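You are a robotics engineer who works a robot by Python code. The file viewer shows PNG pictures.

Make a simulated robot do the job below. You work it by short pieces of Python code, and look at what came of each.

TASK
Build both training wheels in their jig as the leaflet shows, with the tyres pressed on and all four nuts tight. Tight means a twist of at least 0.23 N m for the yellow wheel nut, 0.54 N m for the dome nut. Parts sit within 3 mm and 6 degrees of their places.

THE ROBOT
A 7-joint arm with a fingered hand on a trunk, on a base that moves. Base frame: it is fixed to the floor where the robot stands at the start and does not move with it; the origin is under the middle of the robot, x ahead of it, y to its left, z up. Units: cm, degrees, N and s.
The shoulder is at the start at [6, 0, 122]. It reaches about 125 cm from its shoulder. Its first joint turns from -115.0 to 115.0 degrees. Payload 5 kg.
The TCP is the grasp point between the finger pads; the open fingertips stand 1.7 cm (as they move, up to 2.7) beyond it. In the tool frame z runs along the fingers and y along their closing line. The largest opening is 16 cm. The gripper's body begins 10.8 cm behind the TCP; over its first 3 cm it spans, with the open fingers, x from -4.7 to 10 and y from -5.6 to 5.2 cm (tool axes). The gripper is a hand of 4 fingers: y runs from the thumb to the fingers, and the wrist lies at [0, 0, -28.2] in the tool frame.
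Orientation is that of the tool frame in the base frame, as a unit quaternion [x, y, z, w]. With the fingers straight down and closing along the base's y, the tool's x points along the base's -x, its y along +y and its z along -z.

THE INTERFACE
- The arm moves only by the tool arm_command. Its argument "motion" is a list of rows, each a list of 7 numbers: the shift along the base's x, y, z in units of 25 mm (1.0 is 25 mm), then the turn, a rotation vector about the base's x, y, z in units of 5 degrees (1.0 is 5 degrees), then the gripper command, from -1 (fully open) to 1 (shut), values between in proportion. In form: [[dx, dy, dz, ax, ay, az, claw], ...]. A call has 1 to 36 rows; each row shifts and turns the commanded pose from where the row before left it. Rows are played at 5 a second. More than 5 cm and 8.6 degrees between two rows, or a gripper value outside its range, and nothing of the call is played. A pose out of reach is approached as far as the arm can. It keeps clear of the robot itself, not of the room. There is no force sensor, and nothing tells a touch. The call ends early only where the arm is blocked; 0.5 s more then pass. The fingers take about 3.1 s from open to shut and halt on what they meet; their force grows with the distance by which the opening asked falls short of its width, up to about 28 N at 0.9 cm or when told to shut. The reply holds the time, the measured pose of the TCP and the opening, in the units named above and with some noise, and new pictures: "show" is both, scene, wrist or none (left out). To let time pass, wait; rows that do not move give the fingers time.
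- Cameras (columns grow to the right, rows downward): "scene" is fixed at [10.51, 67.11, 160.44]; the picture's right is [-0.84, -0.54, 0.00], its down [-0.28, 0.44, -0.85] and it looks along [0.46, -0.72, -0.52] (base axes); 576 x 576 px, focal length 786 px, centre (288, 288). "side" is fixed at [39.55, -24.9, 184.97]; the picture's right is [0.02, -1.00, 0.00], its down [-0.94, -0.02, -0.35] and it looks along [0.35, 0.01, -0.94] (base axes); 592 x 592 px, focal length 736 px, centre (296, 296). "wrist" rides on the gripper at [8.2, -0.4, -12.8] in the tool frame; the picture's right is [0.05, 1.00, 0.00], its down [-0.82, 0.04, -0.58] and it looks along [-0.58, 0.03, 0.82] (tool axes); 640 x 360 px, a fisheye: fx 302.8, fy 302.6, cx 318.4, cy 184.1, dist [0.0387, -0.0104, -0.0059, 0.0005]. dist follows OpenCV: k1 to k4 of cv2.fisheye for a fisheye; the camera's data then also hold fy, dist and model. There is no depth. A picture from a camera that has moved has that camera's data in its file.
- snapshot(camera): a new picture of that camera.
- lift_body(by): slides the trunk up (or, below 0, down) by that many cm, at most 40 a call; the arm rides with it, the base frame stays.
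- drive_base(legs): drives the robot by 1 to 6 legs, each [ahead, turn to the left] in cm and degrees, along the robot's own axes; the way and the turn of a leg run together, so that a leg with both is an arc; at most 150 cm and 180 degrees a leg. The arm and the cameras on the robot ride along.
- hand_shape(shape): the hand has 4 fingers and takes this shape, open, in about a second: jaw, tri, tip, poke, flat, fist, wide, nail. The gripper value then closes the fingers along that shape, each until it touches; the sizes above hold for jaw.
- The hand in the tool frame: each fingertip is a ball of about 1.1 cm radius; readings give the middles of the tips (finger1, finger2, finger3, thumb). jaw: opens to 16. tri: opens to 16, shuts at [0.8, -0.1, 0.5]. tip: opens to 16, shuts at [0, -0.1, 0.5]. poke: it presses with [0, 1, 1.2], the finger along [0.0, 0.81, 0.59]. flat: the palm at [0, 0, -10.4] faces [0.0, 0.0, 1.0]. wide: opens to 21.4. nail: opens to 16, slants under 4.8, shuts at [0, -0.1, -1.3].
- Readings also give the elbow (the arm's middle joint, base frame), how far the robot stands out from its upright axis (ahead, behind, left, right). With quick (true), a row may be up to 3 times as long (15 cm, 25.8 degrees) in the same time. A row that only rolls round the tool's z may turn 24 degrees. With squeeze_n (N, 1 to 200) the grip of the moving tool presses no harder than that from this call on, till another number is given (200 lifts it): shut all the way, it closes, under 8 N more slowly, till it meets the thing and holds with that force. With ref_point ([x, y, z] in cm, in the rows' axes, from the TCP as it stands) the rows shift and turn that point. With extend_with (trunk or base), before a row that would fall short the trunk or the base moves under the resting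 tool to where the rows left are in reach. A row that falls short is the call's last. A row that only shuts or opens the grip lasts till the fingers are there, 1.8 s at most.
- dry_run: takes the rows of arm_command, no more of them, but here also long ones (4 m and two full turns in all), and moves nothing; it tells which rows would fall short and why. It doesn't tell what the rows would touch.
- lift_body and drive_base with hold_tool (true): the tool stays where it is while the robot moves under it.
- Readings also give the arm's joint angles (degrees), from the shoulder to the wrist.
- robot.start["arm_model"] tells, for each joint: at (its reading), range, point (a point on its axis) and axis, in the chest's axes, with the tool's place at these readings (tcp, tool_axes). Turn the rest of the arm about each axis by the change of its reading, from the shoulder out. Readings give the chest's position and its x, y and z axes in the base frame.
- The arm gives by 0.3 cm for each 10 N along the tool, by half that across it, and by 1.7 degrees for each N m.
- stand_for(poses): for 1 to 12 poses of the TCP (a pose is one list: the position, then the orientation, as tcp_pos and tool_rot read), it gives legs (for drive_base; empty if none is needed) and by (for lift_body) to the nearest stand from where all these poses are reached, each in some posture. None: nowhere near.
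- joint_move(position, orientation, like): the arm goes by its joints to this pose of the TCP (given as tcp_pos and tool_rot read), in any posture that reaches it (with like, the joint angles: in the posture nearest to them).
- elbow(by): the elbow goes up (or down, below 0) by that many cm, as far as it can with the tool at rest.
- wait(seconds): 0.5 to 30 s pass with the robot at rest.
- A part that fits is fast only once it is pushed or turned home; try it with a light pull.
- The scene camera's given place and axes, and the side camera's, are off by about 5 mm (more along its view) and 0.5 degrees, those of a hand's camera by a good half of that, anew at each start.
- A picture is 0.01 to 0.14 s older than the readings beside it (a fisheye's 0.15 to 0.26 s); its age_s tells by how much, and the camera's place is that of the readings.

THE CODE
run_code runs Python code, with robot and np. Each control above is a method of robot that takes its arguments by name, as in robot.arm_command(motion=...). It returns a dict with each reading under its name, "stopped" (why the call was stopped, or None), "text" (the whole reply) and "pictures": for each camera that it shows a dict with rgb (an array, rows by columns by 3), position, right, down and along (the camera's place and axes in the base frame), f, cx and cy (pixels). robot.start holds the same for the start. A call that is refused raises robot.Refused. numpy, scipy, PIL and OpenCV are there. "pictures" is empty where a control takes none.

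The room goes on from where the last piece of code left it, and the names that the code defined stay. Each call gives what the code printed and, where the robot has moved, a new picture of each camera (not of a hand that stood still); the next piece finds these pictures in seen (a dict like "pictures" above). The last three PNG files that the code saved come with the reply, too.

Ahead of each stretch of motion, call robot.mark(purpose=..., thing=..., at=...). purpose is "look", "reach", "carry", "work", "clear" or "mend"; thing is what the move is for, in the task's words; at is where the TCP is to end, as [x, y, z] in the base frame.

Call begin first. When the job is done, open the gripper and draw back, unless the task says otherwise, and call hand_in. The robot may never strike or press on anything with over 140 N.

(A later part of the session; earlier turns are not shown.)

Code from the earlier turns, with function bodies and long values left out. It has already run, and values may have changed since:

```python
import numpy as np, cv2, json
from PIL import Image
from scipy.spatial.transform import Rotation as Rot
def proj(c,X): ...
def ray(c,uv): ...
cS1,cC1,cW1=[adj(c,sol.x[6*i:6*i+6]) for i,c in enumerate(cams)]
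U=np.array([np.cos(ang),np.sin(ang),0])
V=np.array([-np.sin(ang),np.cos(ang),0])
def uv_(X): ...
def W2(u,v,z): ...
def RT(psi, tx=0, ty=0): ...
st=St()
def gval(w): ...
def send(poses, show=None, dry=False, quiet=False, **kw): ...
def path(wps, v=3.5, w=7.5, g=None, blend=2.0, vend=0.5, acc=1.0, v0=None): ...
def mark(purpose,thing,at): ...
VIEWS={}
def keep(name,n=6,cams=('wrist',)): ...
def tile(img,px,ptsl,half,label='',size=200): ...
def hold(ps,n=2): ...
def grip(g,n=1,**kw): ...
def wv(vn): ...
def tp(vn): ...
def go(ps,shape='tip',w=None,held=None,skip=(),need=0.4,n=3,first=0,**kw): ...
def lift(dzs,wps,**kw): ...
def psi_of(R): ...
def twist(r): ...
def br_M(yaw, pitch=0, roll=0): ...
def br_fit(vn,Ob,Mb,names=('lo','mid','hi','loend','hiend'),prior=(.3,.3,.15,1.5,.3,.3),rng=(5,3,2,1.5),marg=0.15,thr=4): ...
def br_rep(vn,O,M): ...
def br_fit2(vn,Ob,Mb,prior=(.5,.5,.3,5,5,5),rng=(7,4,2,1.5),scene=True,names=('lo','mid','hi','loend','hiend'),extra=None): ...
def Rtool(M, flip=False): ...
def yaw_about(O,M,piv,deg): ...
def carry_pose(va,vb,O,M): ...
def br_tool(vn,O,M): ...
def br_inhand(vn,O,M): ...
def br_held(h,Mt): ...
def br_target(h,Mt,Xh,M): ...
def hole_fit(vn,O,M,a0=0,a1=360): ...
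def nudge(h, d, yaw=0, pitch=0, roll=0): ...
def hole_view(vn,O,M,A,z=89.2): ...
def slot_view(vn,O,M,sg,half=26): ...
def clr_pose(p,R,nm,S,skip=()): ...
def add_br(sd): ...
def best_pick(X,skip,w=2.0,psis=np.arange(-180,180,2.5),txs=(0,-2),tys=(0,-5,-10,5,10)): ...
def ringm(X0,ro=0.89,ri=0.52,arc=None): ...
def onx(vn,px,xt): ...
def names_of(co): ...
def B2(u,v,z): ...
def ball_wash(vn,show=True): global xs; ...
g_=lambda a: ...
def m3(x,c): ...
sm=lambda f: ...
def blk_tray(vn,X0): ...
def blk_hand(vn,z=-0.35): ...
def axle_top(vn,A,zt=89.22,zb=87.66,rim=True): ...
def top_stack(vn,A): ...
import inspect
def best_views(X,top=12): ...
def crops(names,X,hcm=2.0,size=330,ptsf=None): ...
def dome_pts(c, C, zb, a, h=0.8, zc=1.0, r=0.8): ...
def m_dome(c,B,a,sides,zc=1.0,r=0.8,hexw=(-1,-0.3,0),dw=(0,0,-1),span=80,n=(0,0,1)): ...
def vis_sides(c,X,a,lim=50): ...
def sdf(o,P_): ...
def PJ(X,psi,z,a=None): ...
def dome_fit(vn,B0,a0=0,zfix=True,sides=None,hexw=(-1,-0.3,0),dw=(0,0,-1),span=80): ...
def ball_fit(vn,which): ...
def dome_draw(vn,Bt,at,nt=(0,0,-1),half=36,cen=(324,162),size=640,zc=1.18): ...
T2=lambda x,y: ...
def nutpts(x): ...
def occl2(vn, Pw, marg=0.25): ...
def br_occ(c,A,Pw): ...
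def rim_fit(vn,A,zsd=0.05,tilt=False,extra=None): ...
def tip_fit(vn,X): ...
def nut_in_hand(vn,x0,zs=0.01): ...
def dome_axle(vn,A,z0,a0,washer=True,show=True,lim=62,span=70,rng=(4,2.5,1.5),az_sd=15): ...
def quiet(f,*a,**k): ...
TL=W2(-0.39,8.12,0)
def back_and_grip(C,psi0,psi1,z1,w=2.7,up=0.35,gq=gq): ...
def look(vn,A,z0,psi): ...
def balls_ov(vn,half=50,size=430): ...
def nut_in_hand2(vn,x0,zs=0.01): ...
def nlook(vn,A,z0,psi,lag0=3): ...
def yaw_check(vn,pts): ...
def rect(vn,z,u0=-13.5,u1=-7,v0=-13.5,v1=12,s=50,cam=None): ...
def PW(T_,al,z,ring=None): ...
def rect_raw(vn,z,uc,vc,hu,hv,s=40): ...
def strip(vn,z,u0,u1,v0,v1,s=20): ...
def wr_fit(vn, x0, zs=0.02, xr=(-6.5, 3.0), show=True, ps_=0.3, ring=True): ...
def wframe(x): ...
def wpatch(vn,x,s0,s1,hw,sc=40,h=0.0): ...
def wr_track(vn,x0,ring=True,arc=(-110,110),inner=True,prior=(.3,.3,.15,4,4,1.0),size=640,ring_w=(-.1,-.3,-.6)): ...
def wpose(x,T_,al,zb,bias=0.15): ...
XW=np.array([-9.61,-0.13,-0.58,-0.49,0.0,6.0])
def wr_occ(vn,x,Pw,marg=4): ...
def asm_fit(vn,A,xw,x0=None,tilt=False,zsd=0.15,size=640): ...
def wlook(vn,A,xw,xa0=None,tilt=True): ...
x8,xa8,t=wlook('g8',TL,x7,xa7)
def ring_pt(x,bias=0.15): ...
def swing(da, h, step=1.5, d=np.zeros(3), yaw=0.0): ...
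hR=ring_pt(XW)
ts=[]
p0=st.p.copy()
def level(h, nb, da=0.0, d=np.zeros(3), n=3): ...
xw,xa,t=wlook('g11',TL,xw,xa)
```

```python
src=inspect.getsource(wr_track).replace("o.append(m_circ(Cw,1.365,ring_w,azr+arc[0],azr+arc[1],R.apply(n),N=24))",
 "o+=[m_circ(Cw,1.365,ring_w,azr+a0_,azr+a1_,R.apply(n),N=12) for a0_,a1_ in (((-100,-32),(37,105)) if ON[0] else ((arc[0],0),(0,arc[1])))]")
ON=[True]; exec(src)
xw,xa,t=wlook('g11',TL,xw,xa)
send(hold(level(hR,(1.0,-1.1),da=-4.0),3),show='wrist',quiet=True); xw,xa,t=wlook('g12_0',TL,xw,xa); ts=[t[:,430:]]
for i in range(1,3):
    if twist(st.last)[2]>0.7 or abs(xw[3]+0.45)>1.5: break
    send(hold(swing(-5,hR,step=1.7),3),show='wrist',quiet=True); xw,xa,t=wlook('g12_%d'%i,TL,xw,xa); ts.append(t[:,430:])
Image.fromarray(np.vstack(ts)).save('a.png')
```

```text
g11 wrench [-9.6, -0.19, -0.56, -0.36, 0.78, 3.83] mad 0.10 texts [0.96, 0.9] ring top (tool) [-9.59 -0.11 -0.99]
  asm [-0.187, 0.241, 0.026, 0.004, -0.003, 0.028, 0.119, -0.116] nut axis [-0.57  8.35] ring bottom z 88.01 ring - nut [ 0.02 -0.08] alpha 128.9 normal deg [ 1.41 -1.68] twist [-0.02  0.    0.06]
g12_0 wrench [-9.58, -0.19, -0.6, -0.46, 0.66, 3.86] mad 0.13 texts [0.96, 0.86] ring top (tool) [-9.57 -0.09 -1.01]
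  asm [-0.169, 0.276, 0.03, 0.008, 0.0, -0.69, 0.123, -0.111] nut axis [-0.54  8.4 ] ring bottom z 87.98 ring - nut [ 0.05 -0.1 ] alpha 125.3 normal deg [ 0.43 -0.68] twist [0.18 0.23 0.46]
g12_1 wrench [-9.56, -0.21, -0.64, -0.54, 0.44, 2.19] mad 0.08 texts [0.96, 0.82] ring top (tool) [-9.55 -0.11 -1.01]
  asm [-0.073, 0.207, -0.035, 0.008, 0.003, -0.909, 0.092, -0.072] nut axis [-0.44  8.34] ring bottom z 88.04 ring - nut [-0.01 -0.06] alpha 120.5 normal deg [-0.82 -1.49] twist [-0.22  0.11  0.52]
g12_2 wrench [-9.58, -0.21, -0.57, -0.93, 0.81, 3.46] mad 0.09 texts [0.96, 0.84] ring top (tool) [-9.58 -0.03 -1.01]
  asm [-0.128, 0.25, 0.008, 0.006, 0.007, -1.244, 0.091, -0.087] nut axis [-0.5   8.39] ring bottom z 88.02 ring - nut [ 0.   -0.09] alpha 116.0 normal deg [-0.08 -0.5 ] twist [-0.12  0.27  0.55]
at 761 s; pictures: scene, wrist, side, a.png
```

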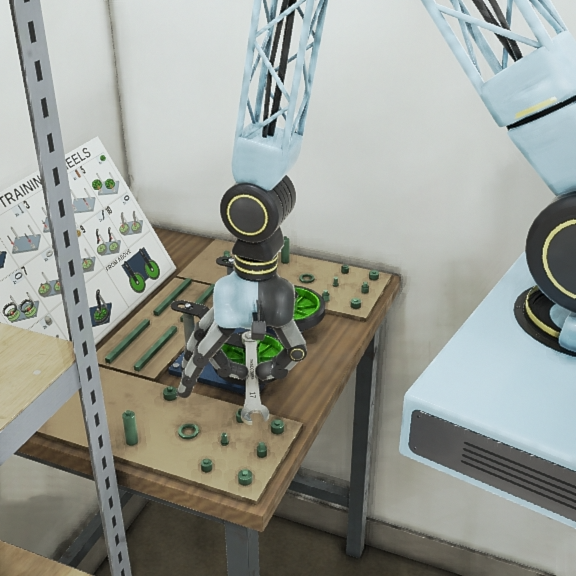

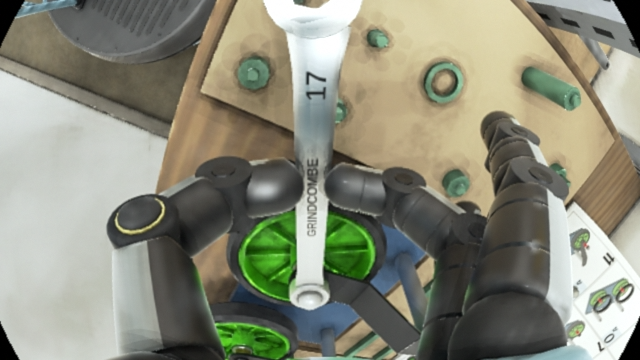

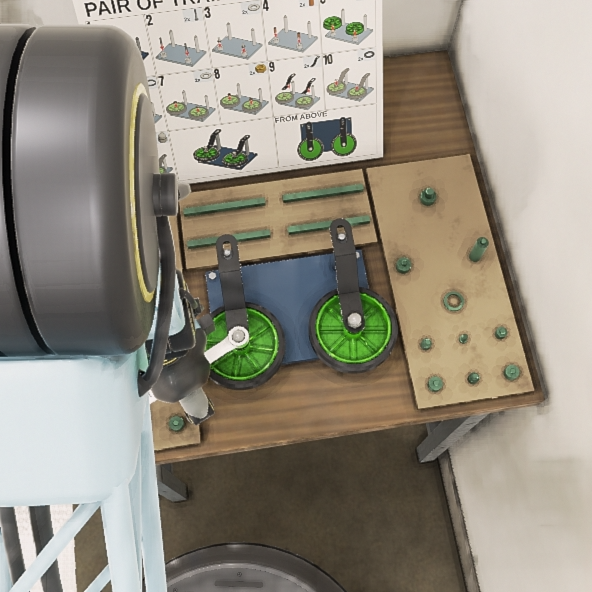

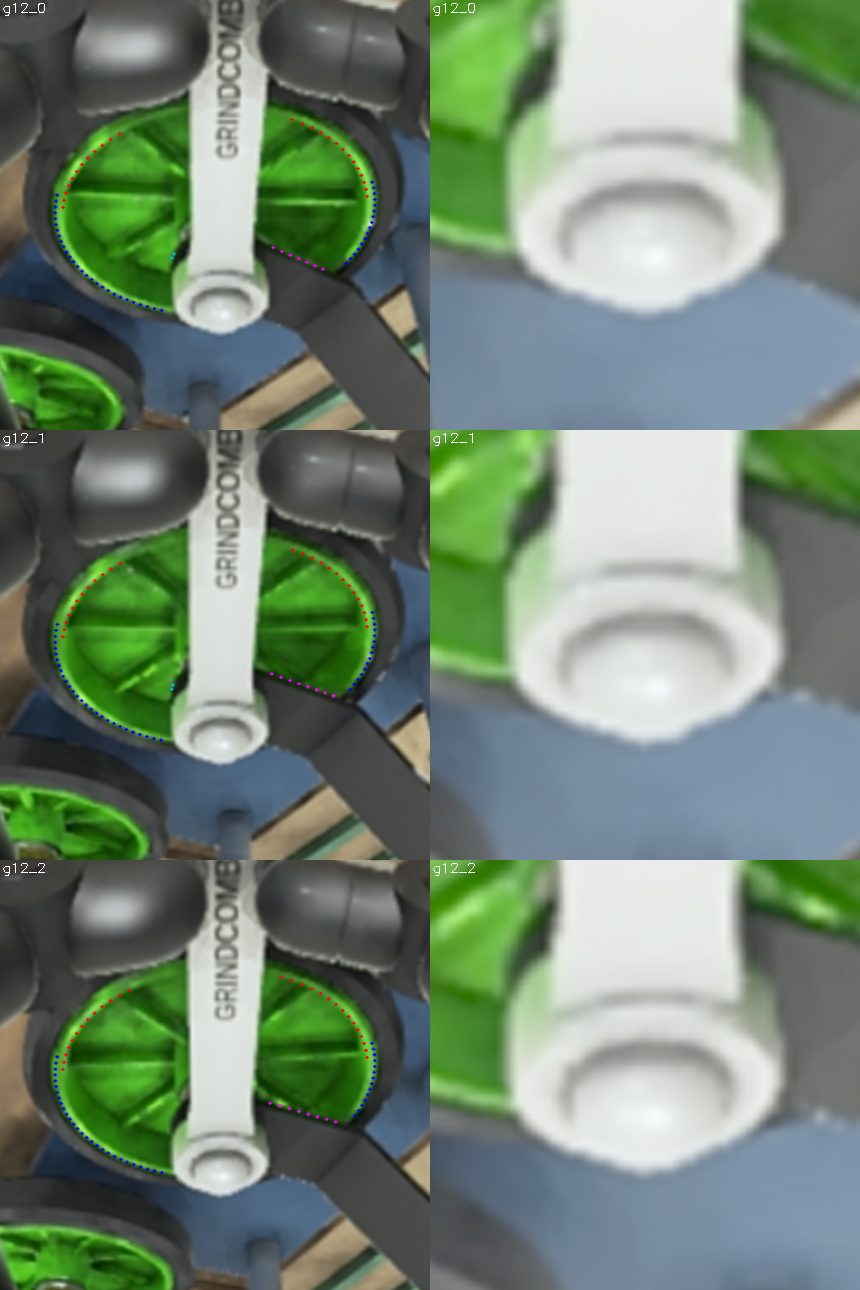

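```python
ts=[]
for i in range(3,6):
    send(hold(swing(-4.5,hR,step=1.7,yaw=-0.5),3),show='wrist',quiet=True); xw,xa,t=wlook('g12_%d'%i,TL,xw,xa); ts.append(t[:,430:])
    p,R=tp('g12_%d'%i); print('   rerr',(R*st.R.inv()).as_rotvec(degrees=True),'perr',uv_(p)-uv_(st.p),st.last['fingertips'][1],st.last['fingertips'][3])
    if twist(st.last)[2]>1.3 or abs(xw[3]+0.45)>3 or np.hypot(xa[3],xa[4])>0.04: break
Image.fromarray(np.vstack(ts)).save('a.png')
```

```text
g12_3 wrench [-9.57, -0.21, -0.59, -1.24, 0.59, 3.85] mad 0.11 texts [0.96, 0.84] ring top (tool) [-9.57  0.02 -0.99]
  asm [-0.036, 0.252, 0.111, 0.008, 0.004, -0.756, 0.072, -0.045] nut axis [-0.41  8.38] ring bottom z 88.02 ring - nut [-0.01 -0.08] alpha 111.5 normal deg [ 0.4  -0.46] twist [-0.21  0.27  0.73]
   rerr [-0.26  0.23  0.82] perr [-0.14 -0.16  0.05] [0.0, 1.34, -1.06] [-0.06, -1.97, -1.32]
g12_4 wrench [-9.6, -0.22, -0.53, -2.02, 0.97, 2.98] mad 0.09 texts [0.96, 0.9] ring top (tool) [-9.58  0.14 -0.99]
  asm [-0.015, 0.185, 0.023, 0.008, 0.005, -1.49, 0.094, -0.048] nut axis [-0.39  8.32] ring bottom z 88.00 ring - nut [ 0.01 -0.12] alpha 107.5 normal deg [-0.63 -0.28] twist [-0.23  0.36  1.05]
   rerr [-0.3   0.22  1.1 ] perr [-0.22 -0.25 -0.08] [0.0, 1.34, -1.06] [-0.06, -1.97, -1.32]
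g12_5 wrench [-9.6, -0.23, -0.48, -2.75, 1.28, 3.71] mad 0.12 texts [0.96, 0.83] ring top (tool) [-9.58  0.25 -0.99]
  asm [0.091, 0.271, 0.046, 0.005, 0.008, -1.539, 0.064, -0.034] nut axis [-0.29  8.41] ring bottom z 88.02 ring - nut [-0.01 -0.12] alpha 103.0 normal deg [-0.16  0.12] twist [-0.08  0.08  0.93]
   rerr [-0.1   0.15  0.91] perr [-0.14 -0.13 -0.03] [0.0, 1.34, -1.06] [0.01, -1.9, -1.25]
at 765 s; pictures: scene, wrist, side, a.png
```

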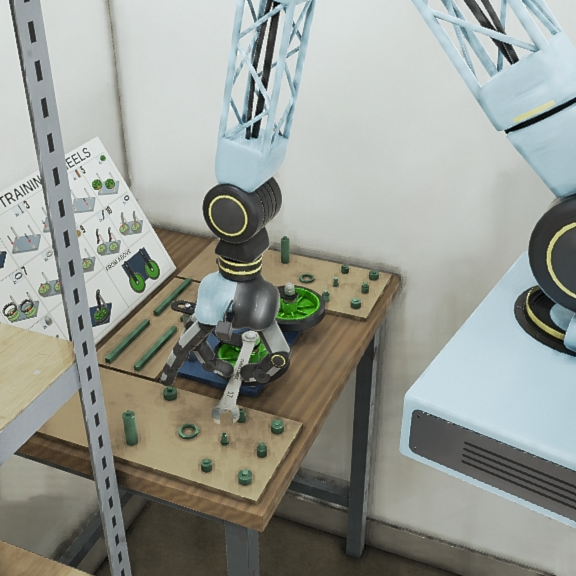

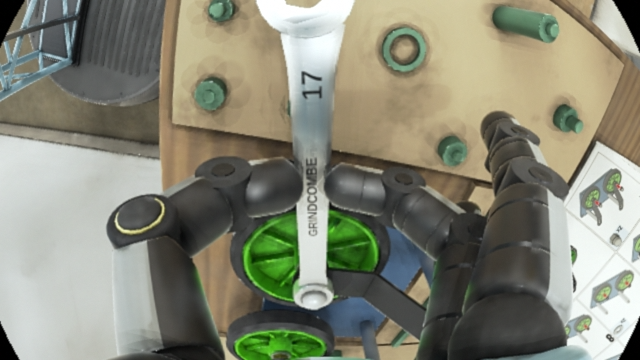

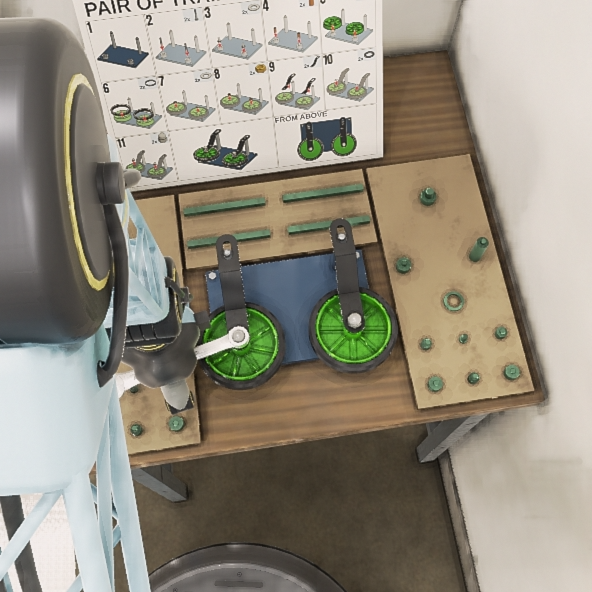

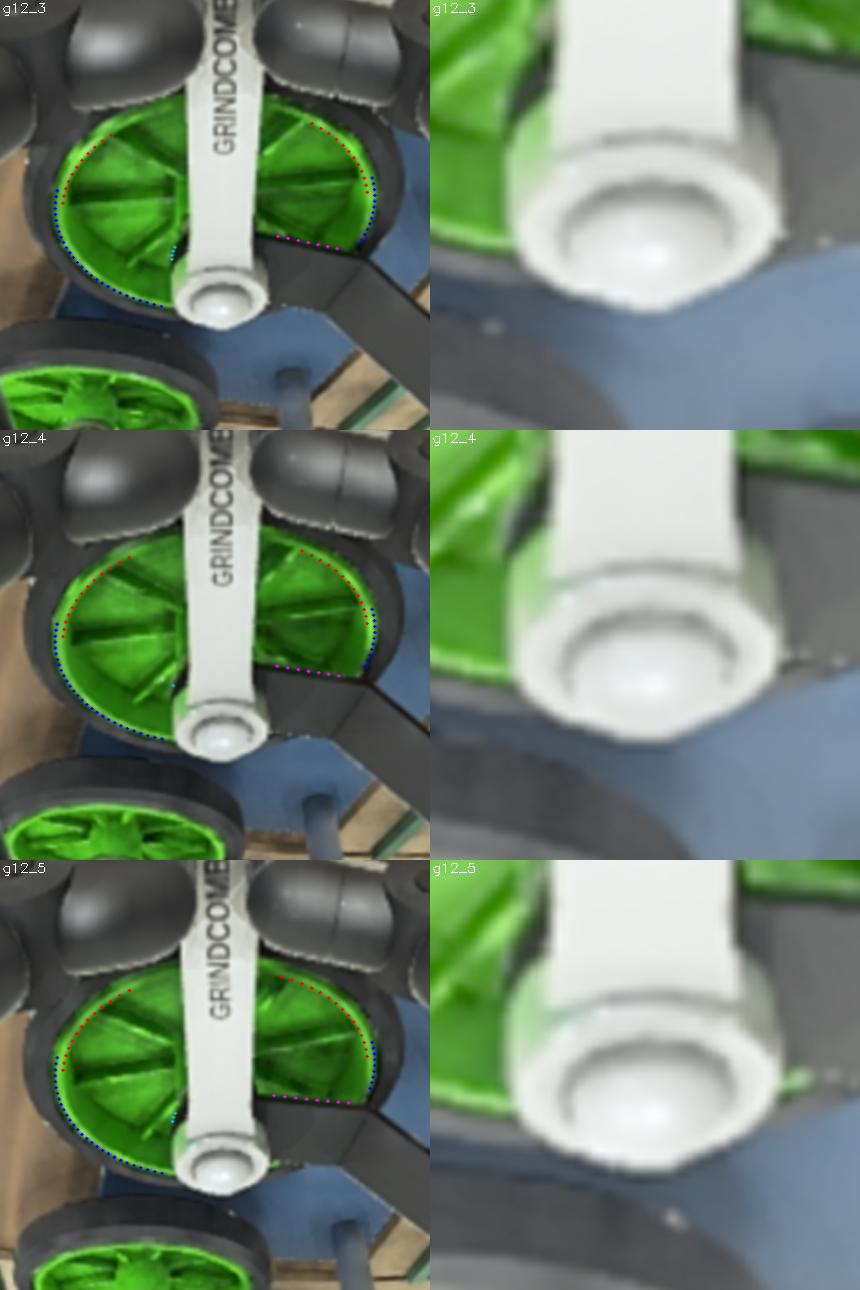

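```python
ts=[]
for i in range(6,9):
    send(hold(swing(-4.2,hR,step=1.7,yaw=-0.9),3),show='wrist',quiet=True); xw,xa,t=wlook('g12_%d'%i,TL,xw,xa); ts.append(t[:,430:])
    p,R=tp('g12_%d'%i); print('   rerr',(R*st.R.inv()).as_rotvec(degrees=True),'perr',uv_(p)-uv_(st.p),st.last['fingertips'][1],st.last['fingertips'][3],'psi %.1f'%psi_of(st.R))
    if twist(st.last)[2]>1.55 or abs(xw[3]+0.45)>6.5 or np.hypot(xa[3],xa[4])>0.04: break
Image.fromarray(np.vstack(ts)).save('a.png')
```

```text
g12_6 wrench [-9.59, -0.24, -0.46, -4.16, 0.86, 3.14] mad 0.09 texts [0.96, 0.89] ring top (tool) [-9.56  0.47 -0.91]
  asm [-0.173, 0.371, -0.101, 0.006, -0.002, -1.45, 0.064, -0.022] nut axis [-0.55  8.49] ring bottom z 87.99 ring - nut [-0.   -0.13] alpha 99.4 normal deg [-0.64 -0.22] twist [-0.07  0.    1.03]
   rerr [-0.16  0.2   0.93] perr [-0.5  -0.07 -0.15] [0.0, 1.34, -1.06] [-0.04, -1.9, -1.18] psi -85.7
g12_7 wrench [-9.56, -0.27, -0.47, -5.36, 0.86, 2.51] mad 0.10 texts [0.96, 0.86] ring top (tool) [-9.52  0.64 -0.92]
  asm [-0.007, 0.36, 0.087, -0.006, -0.005, -0.579, 0.08, 0.012] nut axis [-0.41  8.47] ring bottom z 87.92 ring - nut [-0.01 -0.16] alpha 95.5 normal deg [-1.08 -0.11] twist [-0.2   0.65  1.07]
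   rerr [-0.23  0.43  0.99] perr [-0.42 -0.1  -0.05] [0.0, 1.34, -1.06] [-0.04, -1.9, -1.18] psi -90.8
g12_8 wrench [-9.56, -0.35, -0.42, -7.09, 0.95, 3.72] mad 0.13 texts [0.96, 0.86] ring top (tool) [-9.48  0.84 -0.88]
  asm [-0.035, 0.18, -0.087, 0.007, -0.002, -2.127, 0.079, -0.014] nut axis [-0.41  8.29] ring bottom z 88.07 ring - nut [-0.02 -0.06] alpha 92.0 normal deg [-0.12  0.  ] twist [0.03 0.09 0.81]
   rerr [0.03 0.29 0.87] perr [-0.46 -0.13 -0.02] [0.0, 1.34, -1.06] [-0.02, -2.06, -1.21] psi -95.9
at 769 s; pictures: scene, wrist, side, a.png
```

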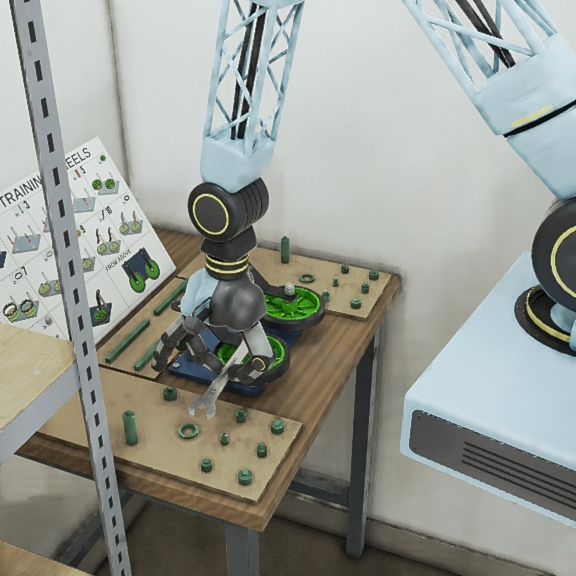

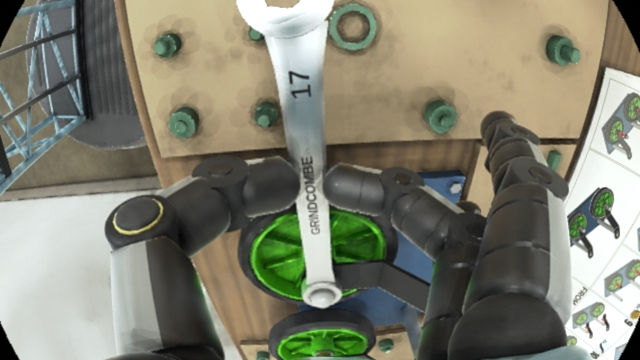

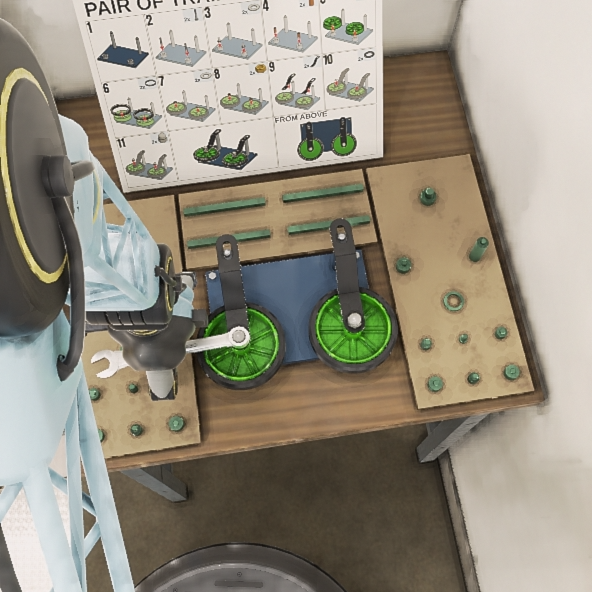

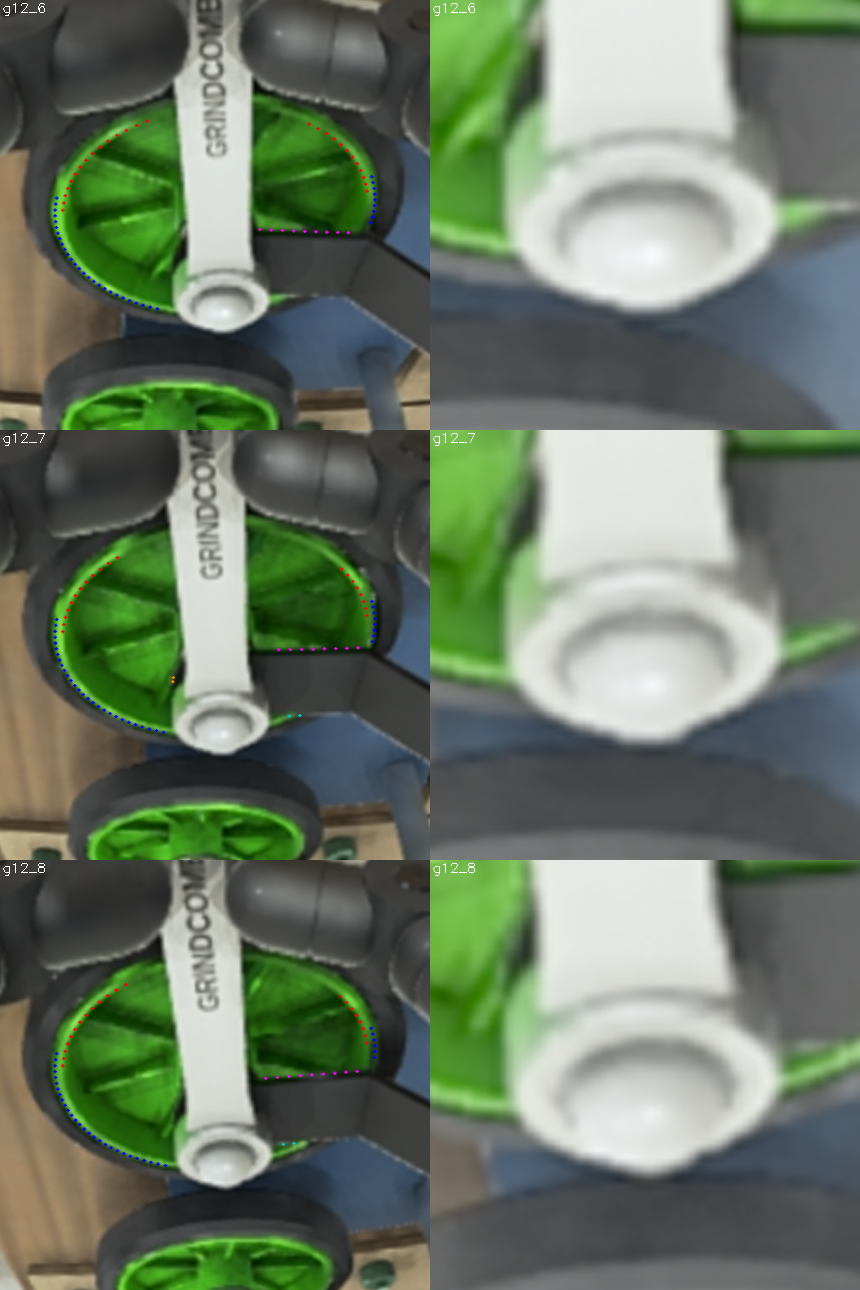

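```python
ts=[]
for i,(da,yw) in enumerate(((2.5,2.4),(2.5,1.8))):
    send(hold(swing(da,hR,step=1.3,yaw=yw),3),show='wrist',quiet=True); xw,xa,t=wlook('g13_%d'%i,TL,xw,xa); ts.append(t[:,430:])
    p,R=tp('g13_%d'%i); print('   rerr',(R*st.R.inv()).as_rotvec(degrees=True),'perr',uv_(p)-uv_(st.p),st.last['fingertips'][1],st.last['fingertips'][3],'psi %.1f'%psi_of(st.R))
Image.fromarray(np.vstack(ts)).save('a.png')
for vn in ['g11','g12_0','g12_1','g12_2','g12_3','g12_4','g12_5','g12_6','g12_7','g12_8','g13_0','g13_1']:
    d=VIEWS[vn]; print(vn,d['r']['joint angles'],'tcp-cmd',uv_(np.array(d['r']['tcp_pos']))-uv_(d['cmd']))
```

```text
g13_0 wrench [-9.56, -0.37, -0.49, -4.78, 0.8, 2.47] mad 0.10 texts [0.96, 0.88] ring top (tool) [-9.52  0.44 -0.92]
  asm [0.018, 0.198, -0.053, 0.006, -0.004, -1.337, 0.079, -0.059] nut axis [-0.36  8.31] ring bottom z 88.03 ring - nut [-0.02 -0.09] alpha 94.2 normal deg [-1.38 -0.23] twist [-0.13  0.17  0.45]
   rerr [-0.14  0.17  0.39] perr [-0.33 -0.17 -0.06] [0.03, 1.23, -1.03] [-0.02, -2.06, -1.21] psi -91.0
g13_1 wrench [-9.59, -0.37, -0.47, -2.76, 0.82, 2.7] mad 0.11 texts [0.96, 0.85] ring top (tool) [-9.57  0.11 -0.91]
  asm [-0.061, 0.261, -0.001, 0.002, -0.003, -0.966, 0.079, -0.061] nut axis [-0.45  8.37] ring bottom z 88.02 ring - nut [-0.02 -0.09] alpha 96.2 normal deg [-1.16 -0.29] twist [-0.1   0.11  0.15]
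   rerr [-0.2   0.08  0.13] perr [-0.34 -0.08 -0.  ] [0.03, 1.23, -1.03] [-0.02, -2.06, -1.21] psi -86.7
g11 [9.7, 33.6, 13.1, 138.9, -16.7, 8.3, -31.2] tcp-cmd [ 0.13 -0.06 -0.05]
g12_0 [5.4, 33.5, 9.8, 139.2, -15.1, 6.1, -27.8] tcp-cmd [ 0.09 -0.18 -0.04]
g12_1 [2.9, 33.6, 8.3, 138.4, -12.5, 6.2, -24.2] tcp-cmd [ 0.05 -0.04 -0.07]
g12_2 [1.5, 33.7, 7.5, 137.8, -10.0, 6.3, -21.2] tcp-cmd [-0.05 -0.15 -0.08]
g12_3 [-0.1, 33.9, 6.5, 137.0, -7.4, 6.6, -18.0] tcp-cmd [-0.   -0.08 -0.14]
g12_4 [-1.7, 34.1, 5.3, 136.3, -5.0, 6.9, -15.0] tcp-cmd [-0.04 -0.12 -0.11]
g12_5 [-2.7, 34.2, 4.7, 135.5, -2.5, 7.1, -12.0] tcp-cmd [-0.22 -0.11 -0.07]
g12_6 [-4.5, 34.4, 3.1, 134.8, -0.1, 7.3, -8.7] tcp-cmd [-0.23 -0.17 -0.01]
g12_7 [-5.6, 34.6, 2.1, 133.7, 2.3, 8.3, -5.8] tcp-cmd [-0.43 -0.15  0.02]
g12_8 [-6.7, 34.8, 1.1, 133.1, 4.7, 8.3, -2.7] tcp-cmd [-0.3  -0.05 -0.11]
g13_0 [-5.8, 34.7, 2.0, 133.6, 2.7, 8.1, -5.2] tcp-cmd [-0.28  0.01 -0.08]
g13_1 [-5.1, 34.5, 2.7, 134.0, 0.8, 7.8, -7.6] tcp-cmd [-0.3  -0.18 -0.12]
at 771 s; pictures: scene, wrist, side, a.png
```

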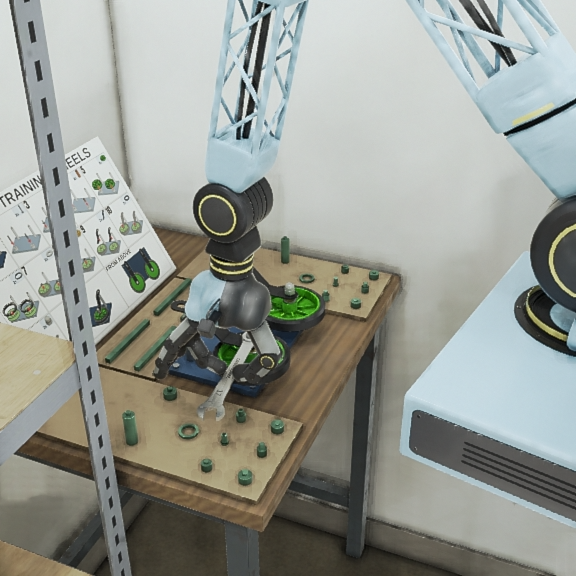

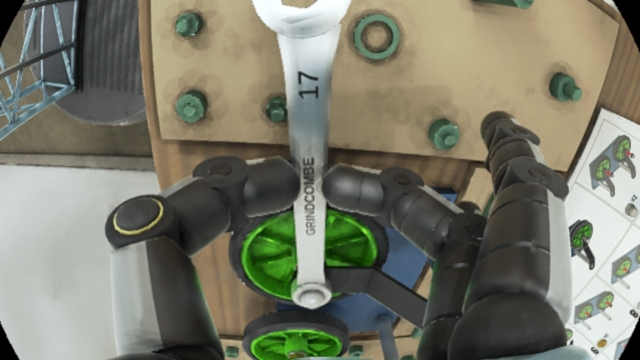

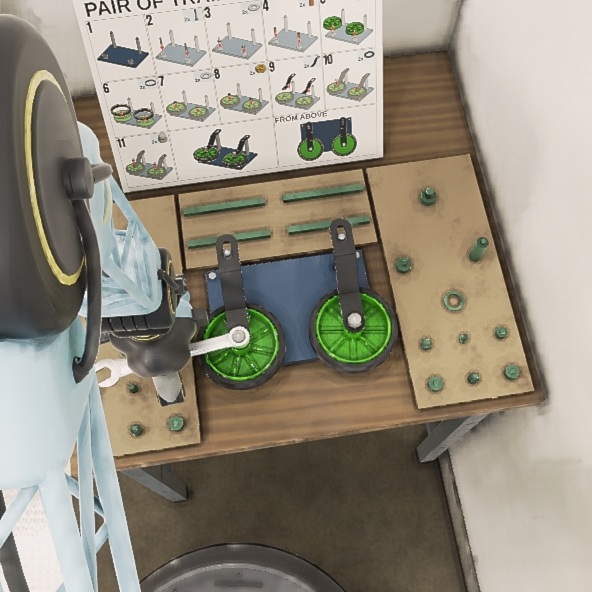

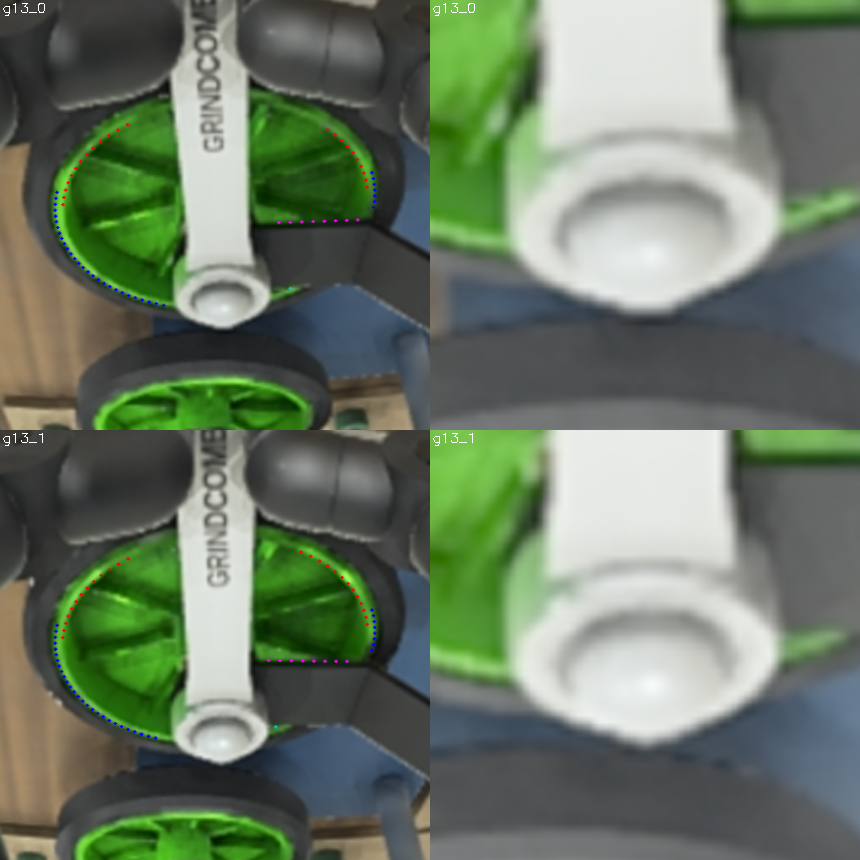

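```python
ts=[]
for i in range(2,4):
    send(hold(swing(3.0,hR,step=1.5,yaw=0.5),3),show='wrist',quiet=True); xw,xa,t=wlook('g13_%d'%i,TL,xw,xa); ts.append(t[:,430:])
    p,R=tp('g13_%d'%i); print('   rerr',(R*st.R.inv()).as_rotvec(degrees=True),'perr',uv_(p)-uv_(st.p),uv_(np.array(st.last['tcp_pos']))-uv_(st.p),st.last['fingertips'][1],st.last['fingertips'][3],'psi %.1f'%psi_of(st.R))
    if twist(st.last)[2]<-0.25: break
Image.fromarray(np.vstack(ts)).save('a.png')
```

```text
g13_2 wrench [-9.63, -0.36, -0.42, -1.53, 1.15, 2.67] mad 0.15 texts [0.96, 0.88] ring top (tool) [-9.62 -0.09 -0.91]
  asm [0.05, 0.258, 0.004, 0.002, -0.007, -0.786, 0.078, -0.056] nut axis [-0.34  8.36] ring bottom z 87.93 ring - nut [-0.01 -0.16] alpha 98.6 normal deg [-0.98 -0.05] twist [-0.24  0.19  0.25]
   rerr [-0.28  0.26  0.28] perr [-0.12 -0.11 -0.07] [-0.07 -0.04 -0.04] [0.03, 1.23, -1.03] [-0.02, -2.06, -1.21] psi -83.2
g13_3 wrench [-9.6, -0.33, -0.5, -0.35, 1.17, 2.6] mad 0.12 texts [0.96, 0.85] ring top (tool) [-9.6  -0.26 -1.  ]
  asm [-0.098, 0.181, 0.034, 0.002, -0.0, -1.206, 0.078, -0.064] nut axis [-0.48  8.3 ] ring bottom z 88.01 ring - nut [-0.01 -0.08] alpha 101.0 normal deg [-1.23 -0.4 ] twist [0.04 0.26 0.35]
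   rerr [-0.02  0.07  0.36] perr [-0.19 -0.1  -0.01] [-0.06 -0.1  -0.04] [0.03, 1.23, -1.03] [0.0, -2.01, -1.16] psi -79.7
at 774 s; pictures: scene, wrist, side, a.png
```

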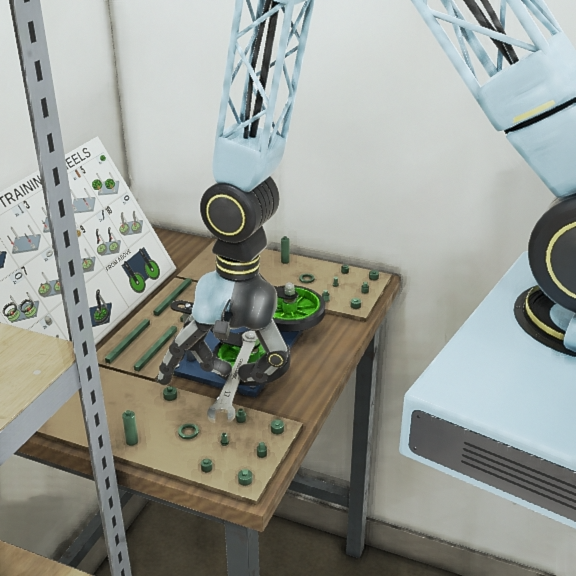

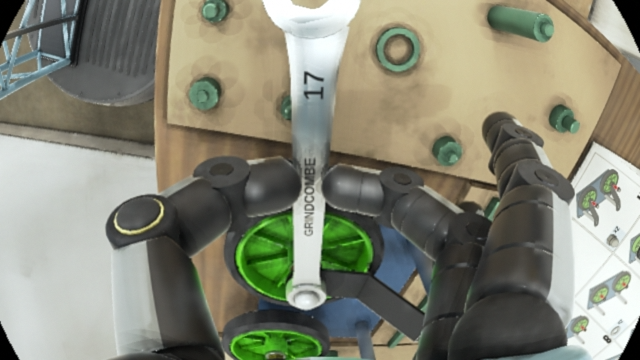

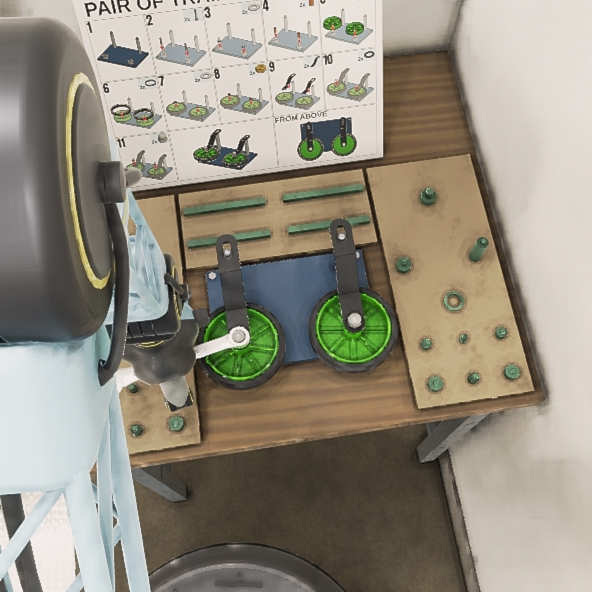

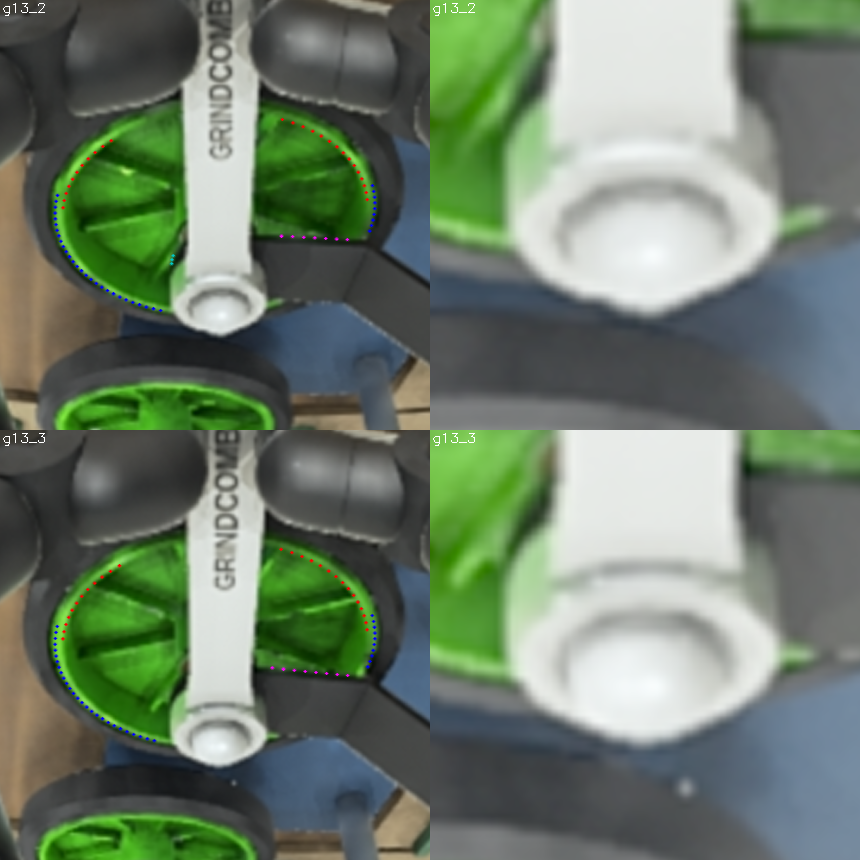

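```python
mark('clear','left dome nut',st.p+[0,0,2.6])
ps=swing(2.0,hR,step=1.0); p1,R1,_=ps[-1]
ps+=[(p1+[0,0,dz],R1,1.0) for dz in (0.15,0.35,0.55)]
send(hold(ps,3),show='wrist'); xw,xa,t=wlook('g14',TL,xw,xa); Image.fromarray(t).save('a.png')
```

```text
t 775.5 stop None bench [-2.3  17.7  88.82] err [-0.16 -0.1  -0.03] rerr [-0.14  0.05  0.13] w 0.01 q [-2.0, 33.5, 5.3, 135.5, -3.6, 7.8, -13.2] elbow [-17.05  15.4  161.18]
g14 wrench [-6.4, -0.67, -2.22, -3.29, 1.52, 7.63] mad 0.36 texts [] ring top (tool) [-6.38 -0.26 -2.69]
  asm [-0.214, 0.847, 0.225, -0.033, 0.185, -5.269, 0.079, -0.052] nut axis [-0.68  9.41] ring bottom z 90.12 ring - nut [-0.66  1.57] alpha 105.7 normal deg [3.43 1.48] twist [0.02 0.05 0.19]
at 776 s; pictures: scene, wrist, side, a.png
```

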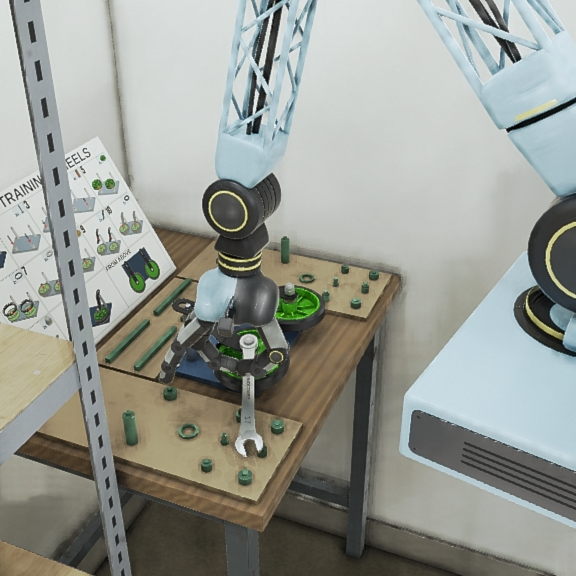

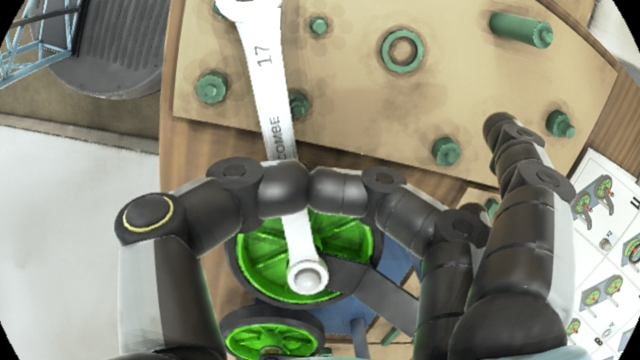

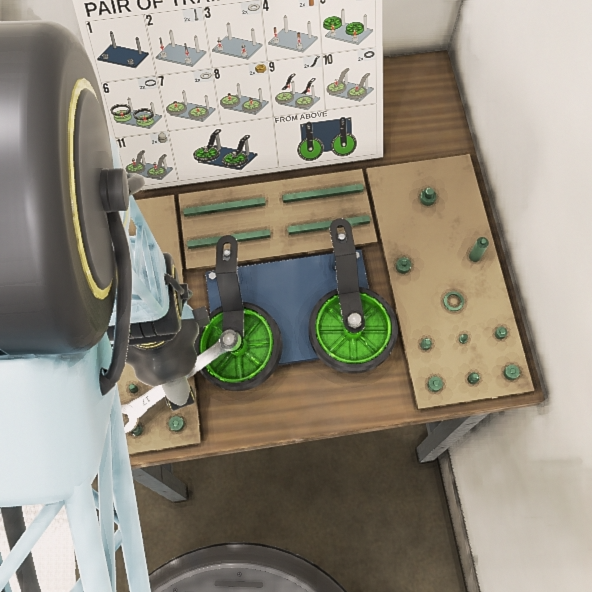

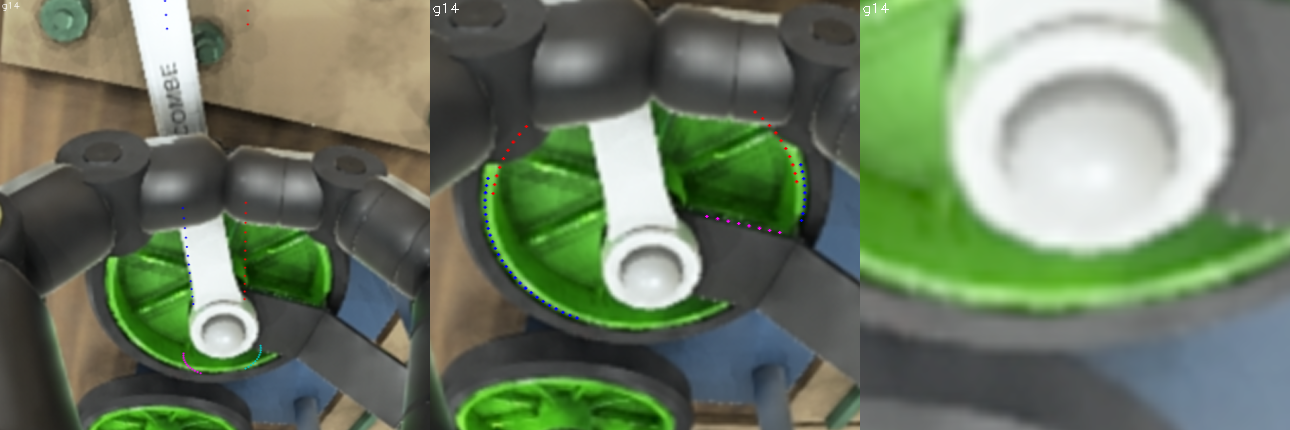

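```python
import inspect
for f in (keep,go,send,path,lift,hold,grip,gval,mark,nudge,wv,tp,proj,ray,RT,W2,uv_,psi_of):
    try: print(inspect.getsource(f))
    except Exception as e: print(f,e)
print(st.keys())
```

```text
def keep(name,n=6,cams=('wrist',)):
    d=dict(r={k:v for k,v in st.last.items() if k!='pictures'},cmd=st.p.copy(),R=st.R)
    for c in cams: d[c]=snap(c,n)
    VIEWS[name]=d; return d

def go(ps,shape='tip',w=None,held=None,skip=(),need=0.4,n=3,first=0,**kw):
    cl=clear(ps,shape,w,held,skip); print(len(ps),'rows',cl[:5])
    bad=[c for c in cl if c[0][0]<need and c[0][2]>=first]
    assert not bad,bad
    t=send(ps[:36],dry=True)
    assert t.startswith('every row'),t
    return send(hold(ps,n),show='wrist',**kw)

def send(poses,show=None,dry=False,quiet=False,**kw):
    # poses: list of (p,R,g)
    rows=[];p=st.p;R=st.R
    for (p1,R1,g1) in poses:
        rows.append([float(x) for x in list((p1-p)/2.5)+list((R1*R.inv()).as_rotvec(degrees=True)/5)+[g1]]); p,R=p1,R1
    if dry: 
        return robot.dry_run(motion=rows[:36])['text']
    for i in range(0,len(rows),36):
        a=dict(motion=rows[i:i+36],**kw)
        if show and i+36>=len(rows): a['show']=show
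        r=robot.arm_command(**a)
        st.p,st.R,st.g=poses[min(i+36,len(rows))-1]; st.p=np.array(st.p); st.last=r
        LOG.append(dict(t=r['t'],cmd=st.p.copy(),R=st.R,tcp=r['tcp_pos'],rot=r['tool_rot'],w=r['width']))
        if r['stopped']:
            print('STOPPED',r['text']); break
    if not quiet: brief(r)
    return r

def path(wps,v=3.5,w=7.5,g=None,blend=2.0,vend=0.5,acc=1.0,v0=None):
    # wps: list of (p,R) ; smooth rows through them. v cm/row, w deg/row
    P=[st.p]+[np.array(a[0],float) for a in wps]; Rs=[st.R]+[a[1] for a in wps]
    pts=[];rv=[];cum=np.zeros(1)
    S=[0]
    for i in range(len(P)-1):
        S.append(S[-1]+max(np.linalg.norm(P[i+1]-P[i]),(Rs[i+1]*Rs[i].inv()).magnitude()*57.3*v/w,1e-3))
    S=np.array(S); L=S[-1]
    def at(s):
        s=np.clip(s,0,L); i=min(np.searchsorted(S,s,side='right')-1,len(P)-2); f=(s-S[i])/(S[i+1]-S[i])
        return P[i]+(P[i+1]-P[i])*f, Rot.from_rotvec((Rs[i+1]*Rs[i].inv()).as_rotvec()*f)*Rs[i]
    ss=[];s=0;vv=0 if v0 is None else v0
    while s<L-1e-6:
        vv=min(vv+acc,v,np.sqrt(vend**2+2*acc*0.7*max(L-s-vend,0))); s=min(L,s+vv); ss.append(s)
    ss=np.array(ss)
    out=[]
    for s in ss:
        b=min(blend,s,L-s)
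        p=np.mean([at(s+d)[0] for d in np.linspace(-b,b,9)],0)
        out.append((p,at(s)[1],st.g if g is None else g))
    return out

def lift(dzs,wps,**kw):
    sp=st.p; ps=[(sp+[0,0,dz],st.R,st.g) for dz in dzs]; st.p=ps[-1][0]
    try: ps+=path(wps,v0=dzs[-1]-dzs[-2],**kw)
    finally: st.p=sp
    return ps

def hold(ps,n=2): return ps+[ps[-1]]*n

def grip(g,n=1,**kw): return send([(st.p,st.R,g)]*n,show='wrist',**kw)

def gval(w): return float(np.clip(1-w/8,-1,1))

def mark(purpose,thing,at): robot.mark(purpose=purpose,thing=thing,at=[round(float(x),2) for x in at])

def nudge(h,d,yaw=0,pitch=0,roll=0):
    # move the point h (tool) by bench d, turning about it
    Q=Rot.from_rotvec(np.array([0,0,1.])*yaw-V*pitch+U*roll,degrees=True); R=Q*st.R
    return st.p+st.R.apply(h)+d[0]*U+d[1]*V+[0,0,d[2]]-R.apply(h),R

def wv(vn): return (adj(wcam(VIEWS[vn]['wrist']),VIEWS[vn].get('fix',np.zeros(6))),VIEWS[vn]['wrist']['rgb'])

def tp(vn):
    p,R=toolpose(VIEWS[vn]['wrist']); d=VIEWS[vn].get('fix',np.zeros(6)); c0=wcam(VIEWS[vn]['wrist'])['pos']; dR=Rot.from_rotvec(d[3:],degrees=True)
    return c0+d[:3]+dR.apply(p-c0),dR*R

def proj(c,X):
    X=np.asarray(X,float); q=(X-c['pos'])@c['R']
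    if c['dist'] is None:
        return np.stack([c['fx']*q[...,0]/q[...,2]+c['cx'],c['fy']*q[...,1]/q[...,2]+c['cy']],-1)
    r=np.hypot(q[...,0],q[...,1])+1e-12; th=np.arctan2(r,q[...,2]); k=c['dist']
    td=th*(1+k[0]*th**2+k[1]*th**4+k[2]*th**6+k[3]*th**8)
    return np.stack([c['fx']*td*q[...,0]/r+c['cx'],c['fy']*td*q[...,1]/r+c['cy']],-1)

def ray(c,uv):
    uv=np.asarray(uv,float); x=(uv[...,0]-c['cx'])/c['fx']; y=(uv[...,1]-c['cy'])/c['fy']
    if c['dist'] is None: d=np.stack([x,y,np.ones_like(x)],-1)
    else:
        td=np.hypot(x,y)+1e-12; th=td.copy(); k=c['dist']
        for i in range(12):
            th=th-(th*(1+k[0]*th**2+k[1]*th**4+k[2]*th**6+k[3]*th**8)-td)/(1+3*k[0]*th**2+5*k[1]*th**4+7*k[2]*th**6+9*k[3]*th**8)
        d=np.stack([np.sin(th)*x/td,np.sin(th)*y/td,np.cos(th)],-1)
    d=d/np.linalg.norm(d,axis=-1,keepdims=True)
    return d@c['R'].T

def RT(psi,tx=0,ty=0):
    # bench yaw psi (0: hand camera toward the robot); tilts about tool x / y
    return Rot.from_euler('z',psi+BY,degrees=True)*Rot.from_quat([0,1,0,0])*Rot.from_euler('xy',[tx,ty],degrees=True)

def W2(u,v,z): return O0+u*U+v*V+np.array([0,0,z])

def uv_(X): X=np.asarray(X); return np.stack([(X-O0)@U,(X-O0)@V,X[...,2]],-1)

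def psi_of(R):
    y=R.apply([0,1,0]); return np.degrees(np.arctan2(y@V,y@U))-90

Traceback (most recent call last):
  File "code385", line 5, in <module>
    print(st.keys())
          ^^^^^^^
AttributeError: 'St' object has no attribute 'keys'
at 776 s; pictures: none, as the robot has not moved
```

```python
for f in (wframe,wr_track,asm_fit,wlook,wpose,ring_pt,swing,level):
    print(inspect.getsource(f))
keep('m0',8,cams=('wrist','side','scene'))
Image.fromarray(cv2.resize(VIEWS['m0']['wrist']['rgb'],None,fx=2,fy=2,interpolation=cv2.INTER_CUBIC)).save('a.png')
ts=[]
for cn,c in (('side',cS1),('scene',cC1)):
    im=VIEWS['m0'][cn]['rgb']; px=proj(c,W2(-3,14,85))
    ts.append(tile(im,px,[],110 if cn=='side' else 110,cn,800))
Image.fromarray(ts[0]).save('b.png'); Image.fromarray(ts[1]).save('c.png')
print(st.last['text'])
```

```text
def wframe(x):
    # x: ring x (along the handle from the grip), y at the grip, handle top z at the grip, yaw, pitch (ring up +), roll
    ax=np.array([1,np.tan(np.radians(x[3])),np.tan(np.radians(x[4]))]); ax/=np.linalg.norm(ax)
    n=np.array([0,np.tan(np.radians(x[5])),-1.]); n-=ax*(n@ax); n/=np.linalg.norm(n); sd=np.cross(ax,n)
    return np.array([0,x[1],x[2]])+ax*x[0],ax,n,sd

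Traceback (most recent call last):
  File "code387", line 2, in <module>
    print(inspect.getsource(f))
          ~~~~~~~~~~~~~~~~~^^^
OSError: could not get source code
at 776 s; pictures: none, as the robot has not moved
```

```python
keep('m0',8,cams=('wrist','side','scene'))
Image.fromarray(cv2.resize(VIEWS['m0']['wrist']['rgb'],None,fx=2,fy=2,interpolation=cv2.INTER_CUBIC)).save('a.png')
ts=[]
for cn,c in (('side',cS1),('scene',cC1)):
    im=VIEWS['m0'][cn]['rgb']; px=proj(c,W2(-3,14,85))
    ts.append(tile(im,px,[],110 if cn=='side' else 110,cn,800))
Image.fromarray(ts[0]).save('b.png'); Image.fromarray(ts[1]).save('c.png')
print(st.last['text'])
```

```text
t: 775.5
tcp_pos: [66.35, -7.17, 88.83]
tool_rot: [0.557, 0.829, 0.035, 0.009]
width: 0.01
shape: nail
fingertips: [[3.02, 9.51, 0.42], [-0.05, 0.34, -1.5], [-3.05, 9.76, 0.31], [-0.06, -1.37, -1.37]]
joint angles: [-2.0, 33.5, 5.3, 135.5, -3.6, 7.8, -13.2]
elbow: [52.01, -12.01, 161.18]
joints allow a turn about the tool's z of: [260.0, -230.0]
trunk travel left (down, up): [-57.5, 41.5]
robot x, y, heading: [15.02, -12.83, -1.1]
stands out: [63.3, 31.0, 35.0, 35.0]
chest position: [14.87, -12.97, 121.97]
chest axes: [[0.9999, -0.0162, -0.0001], [0.0162, 0.9999, -0.0001], [0.0001, 0.0001, 1.0]]
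at 776 s; pictures: a.png, b.png, c.png
```

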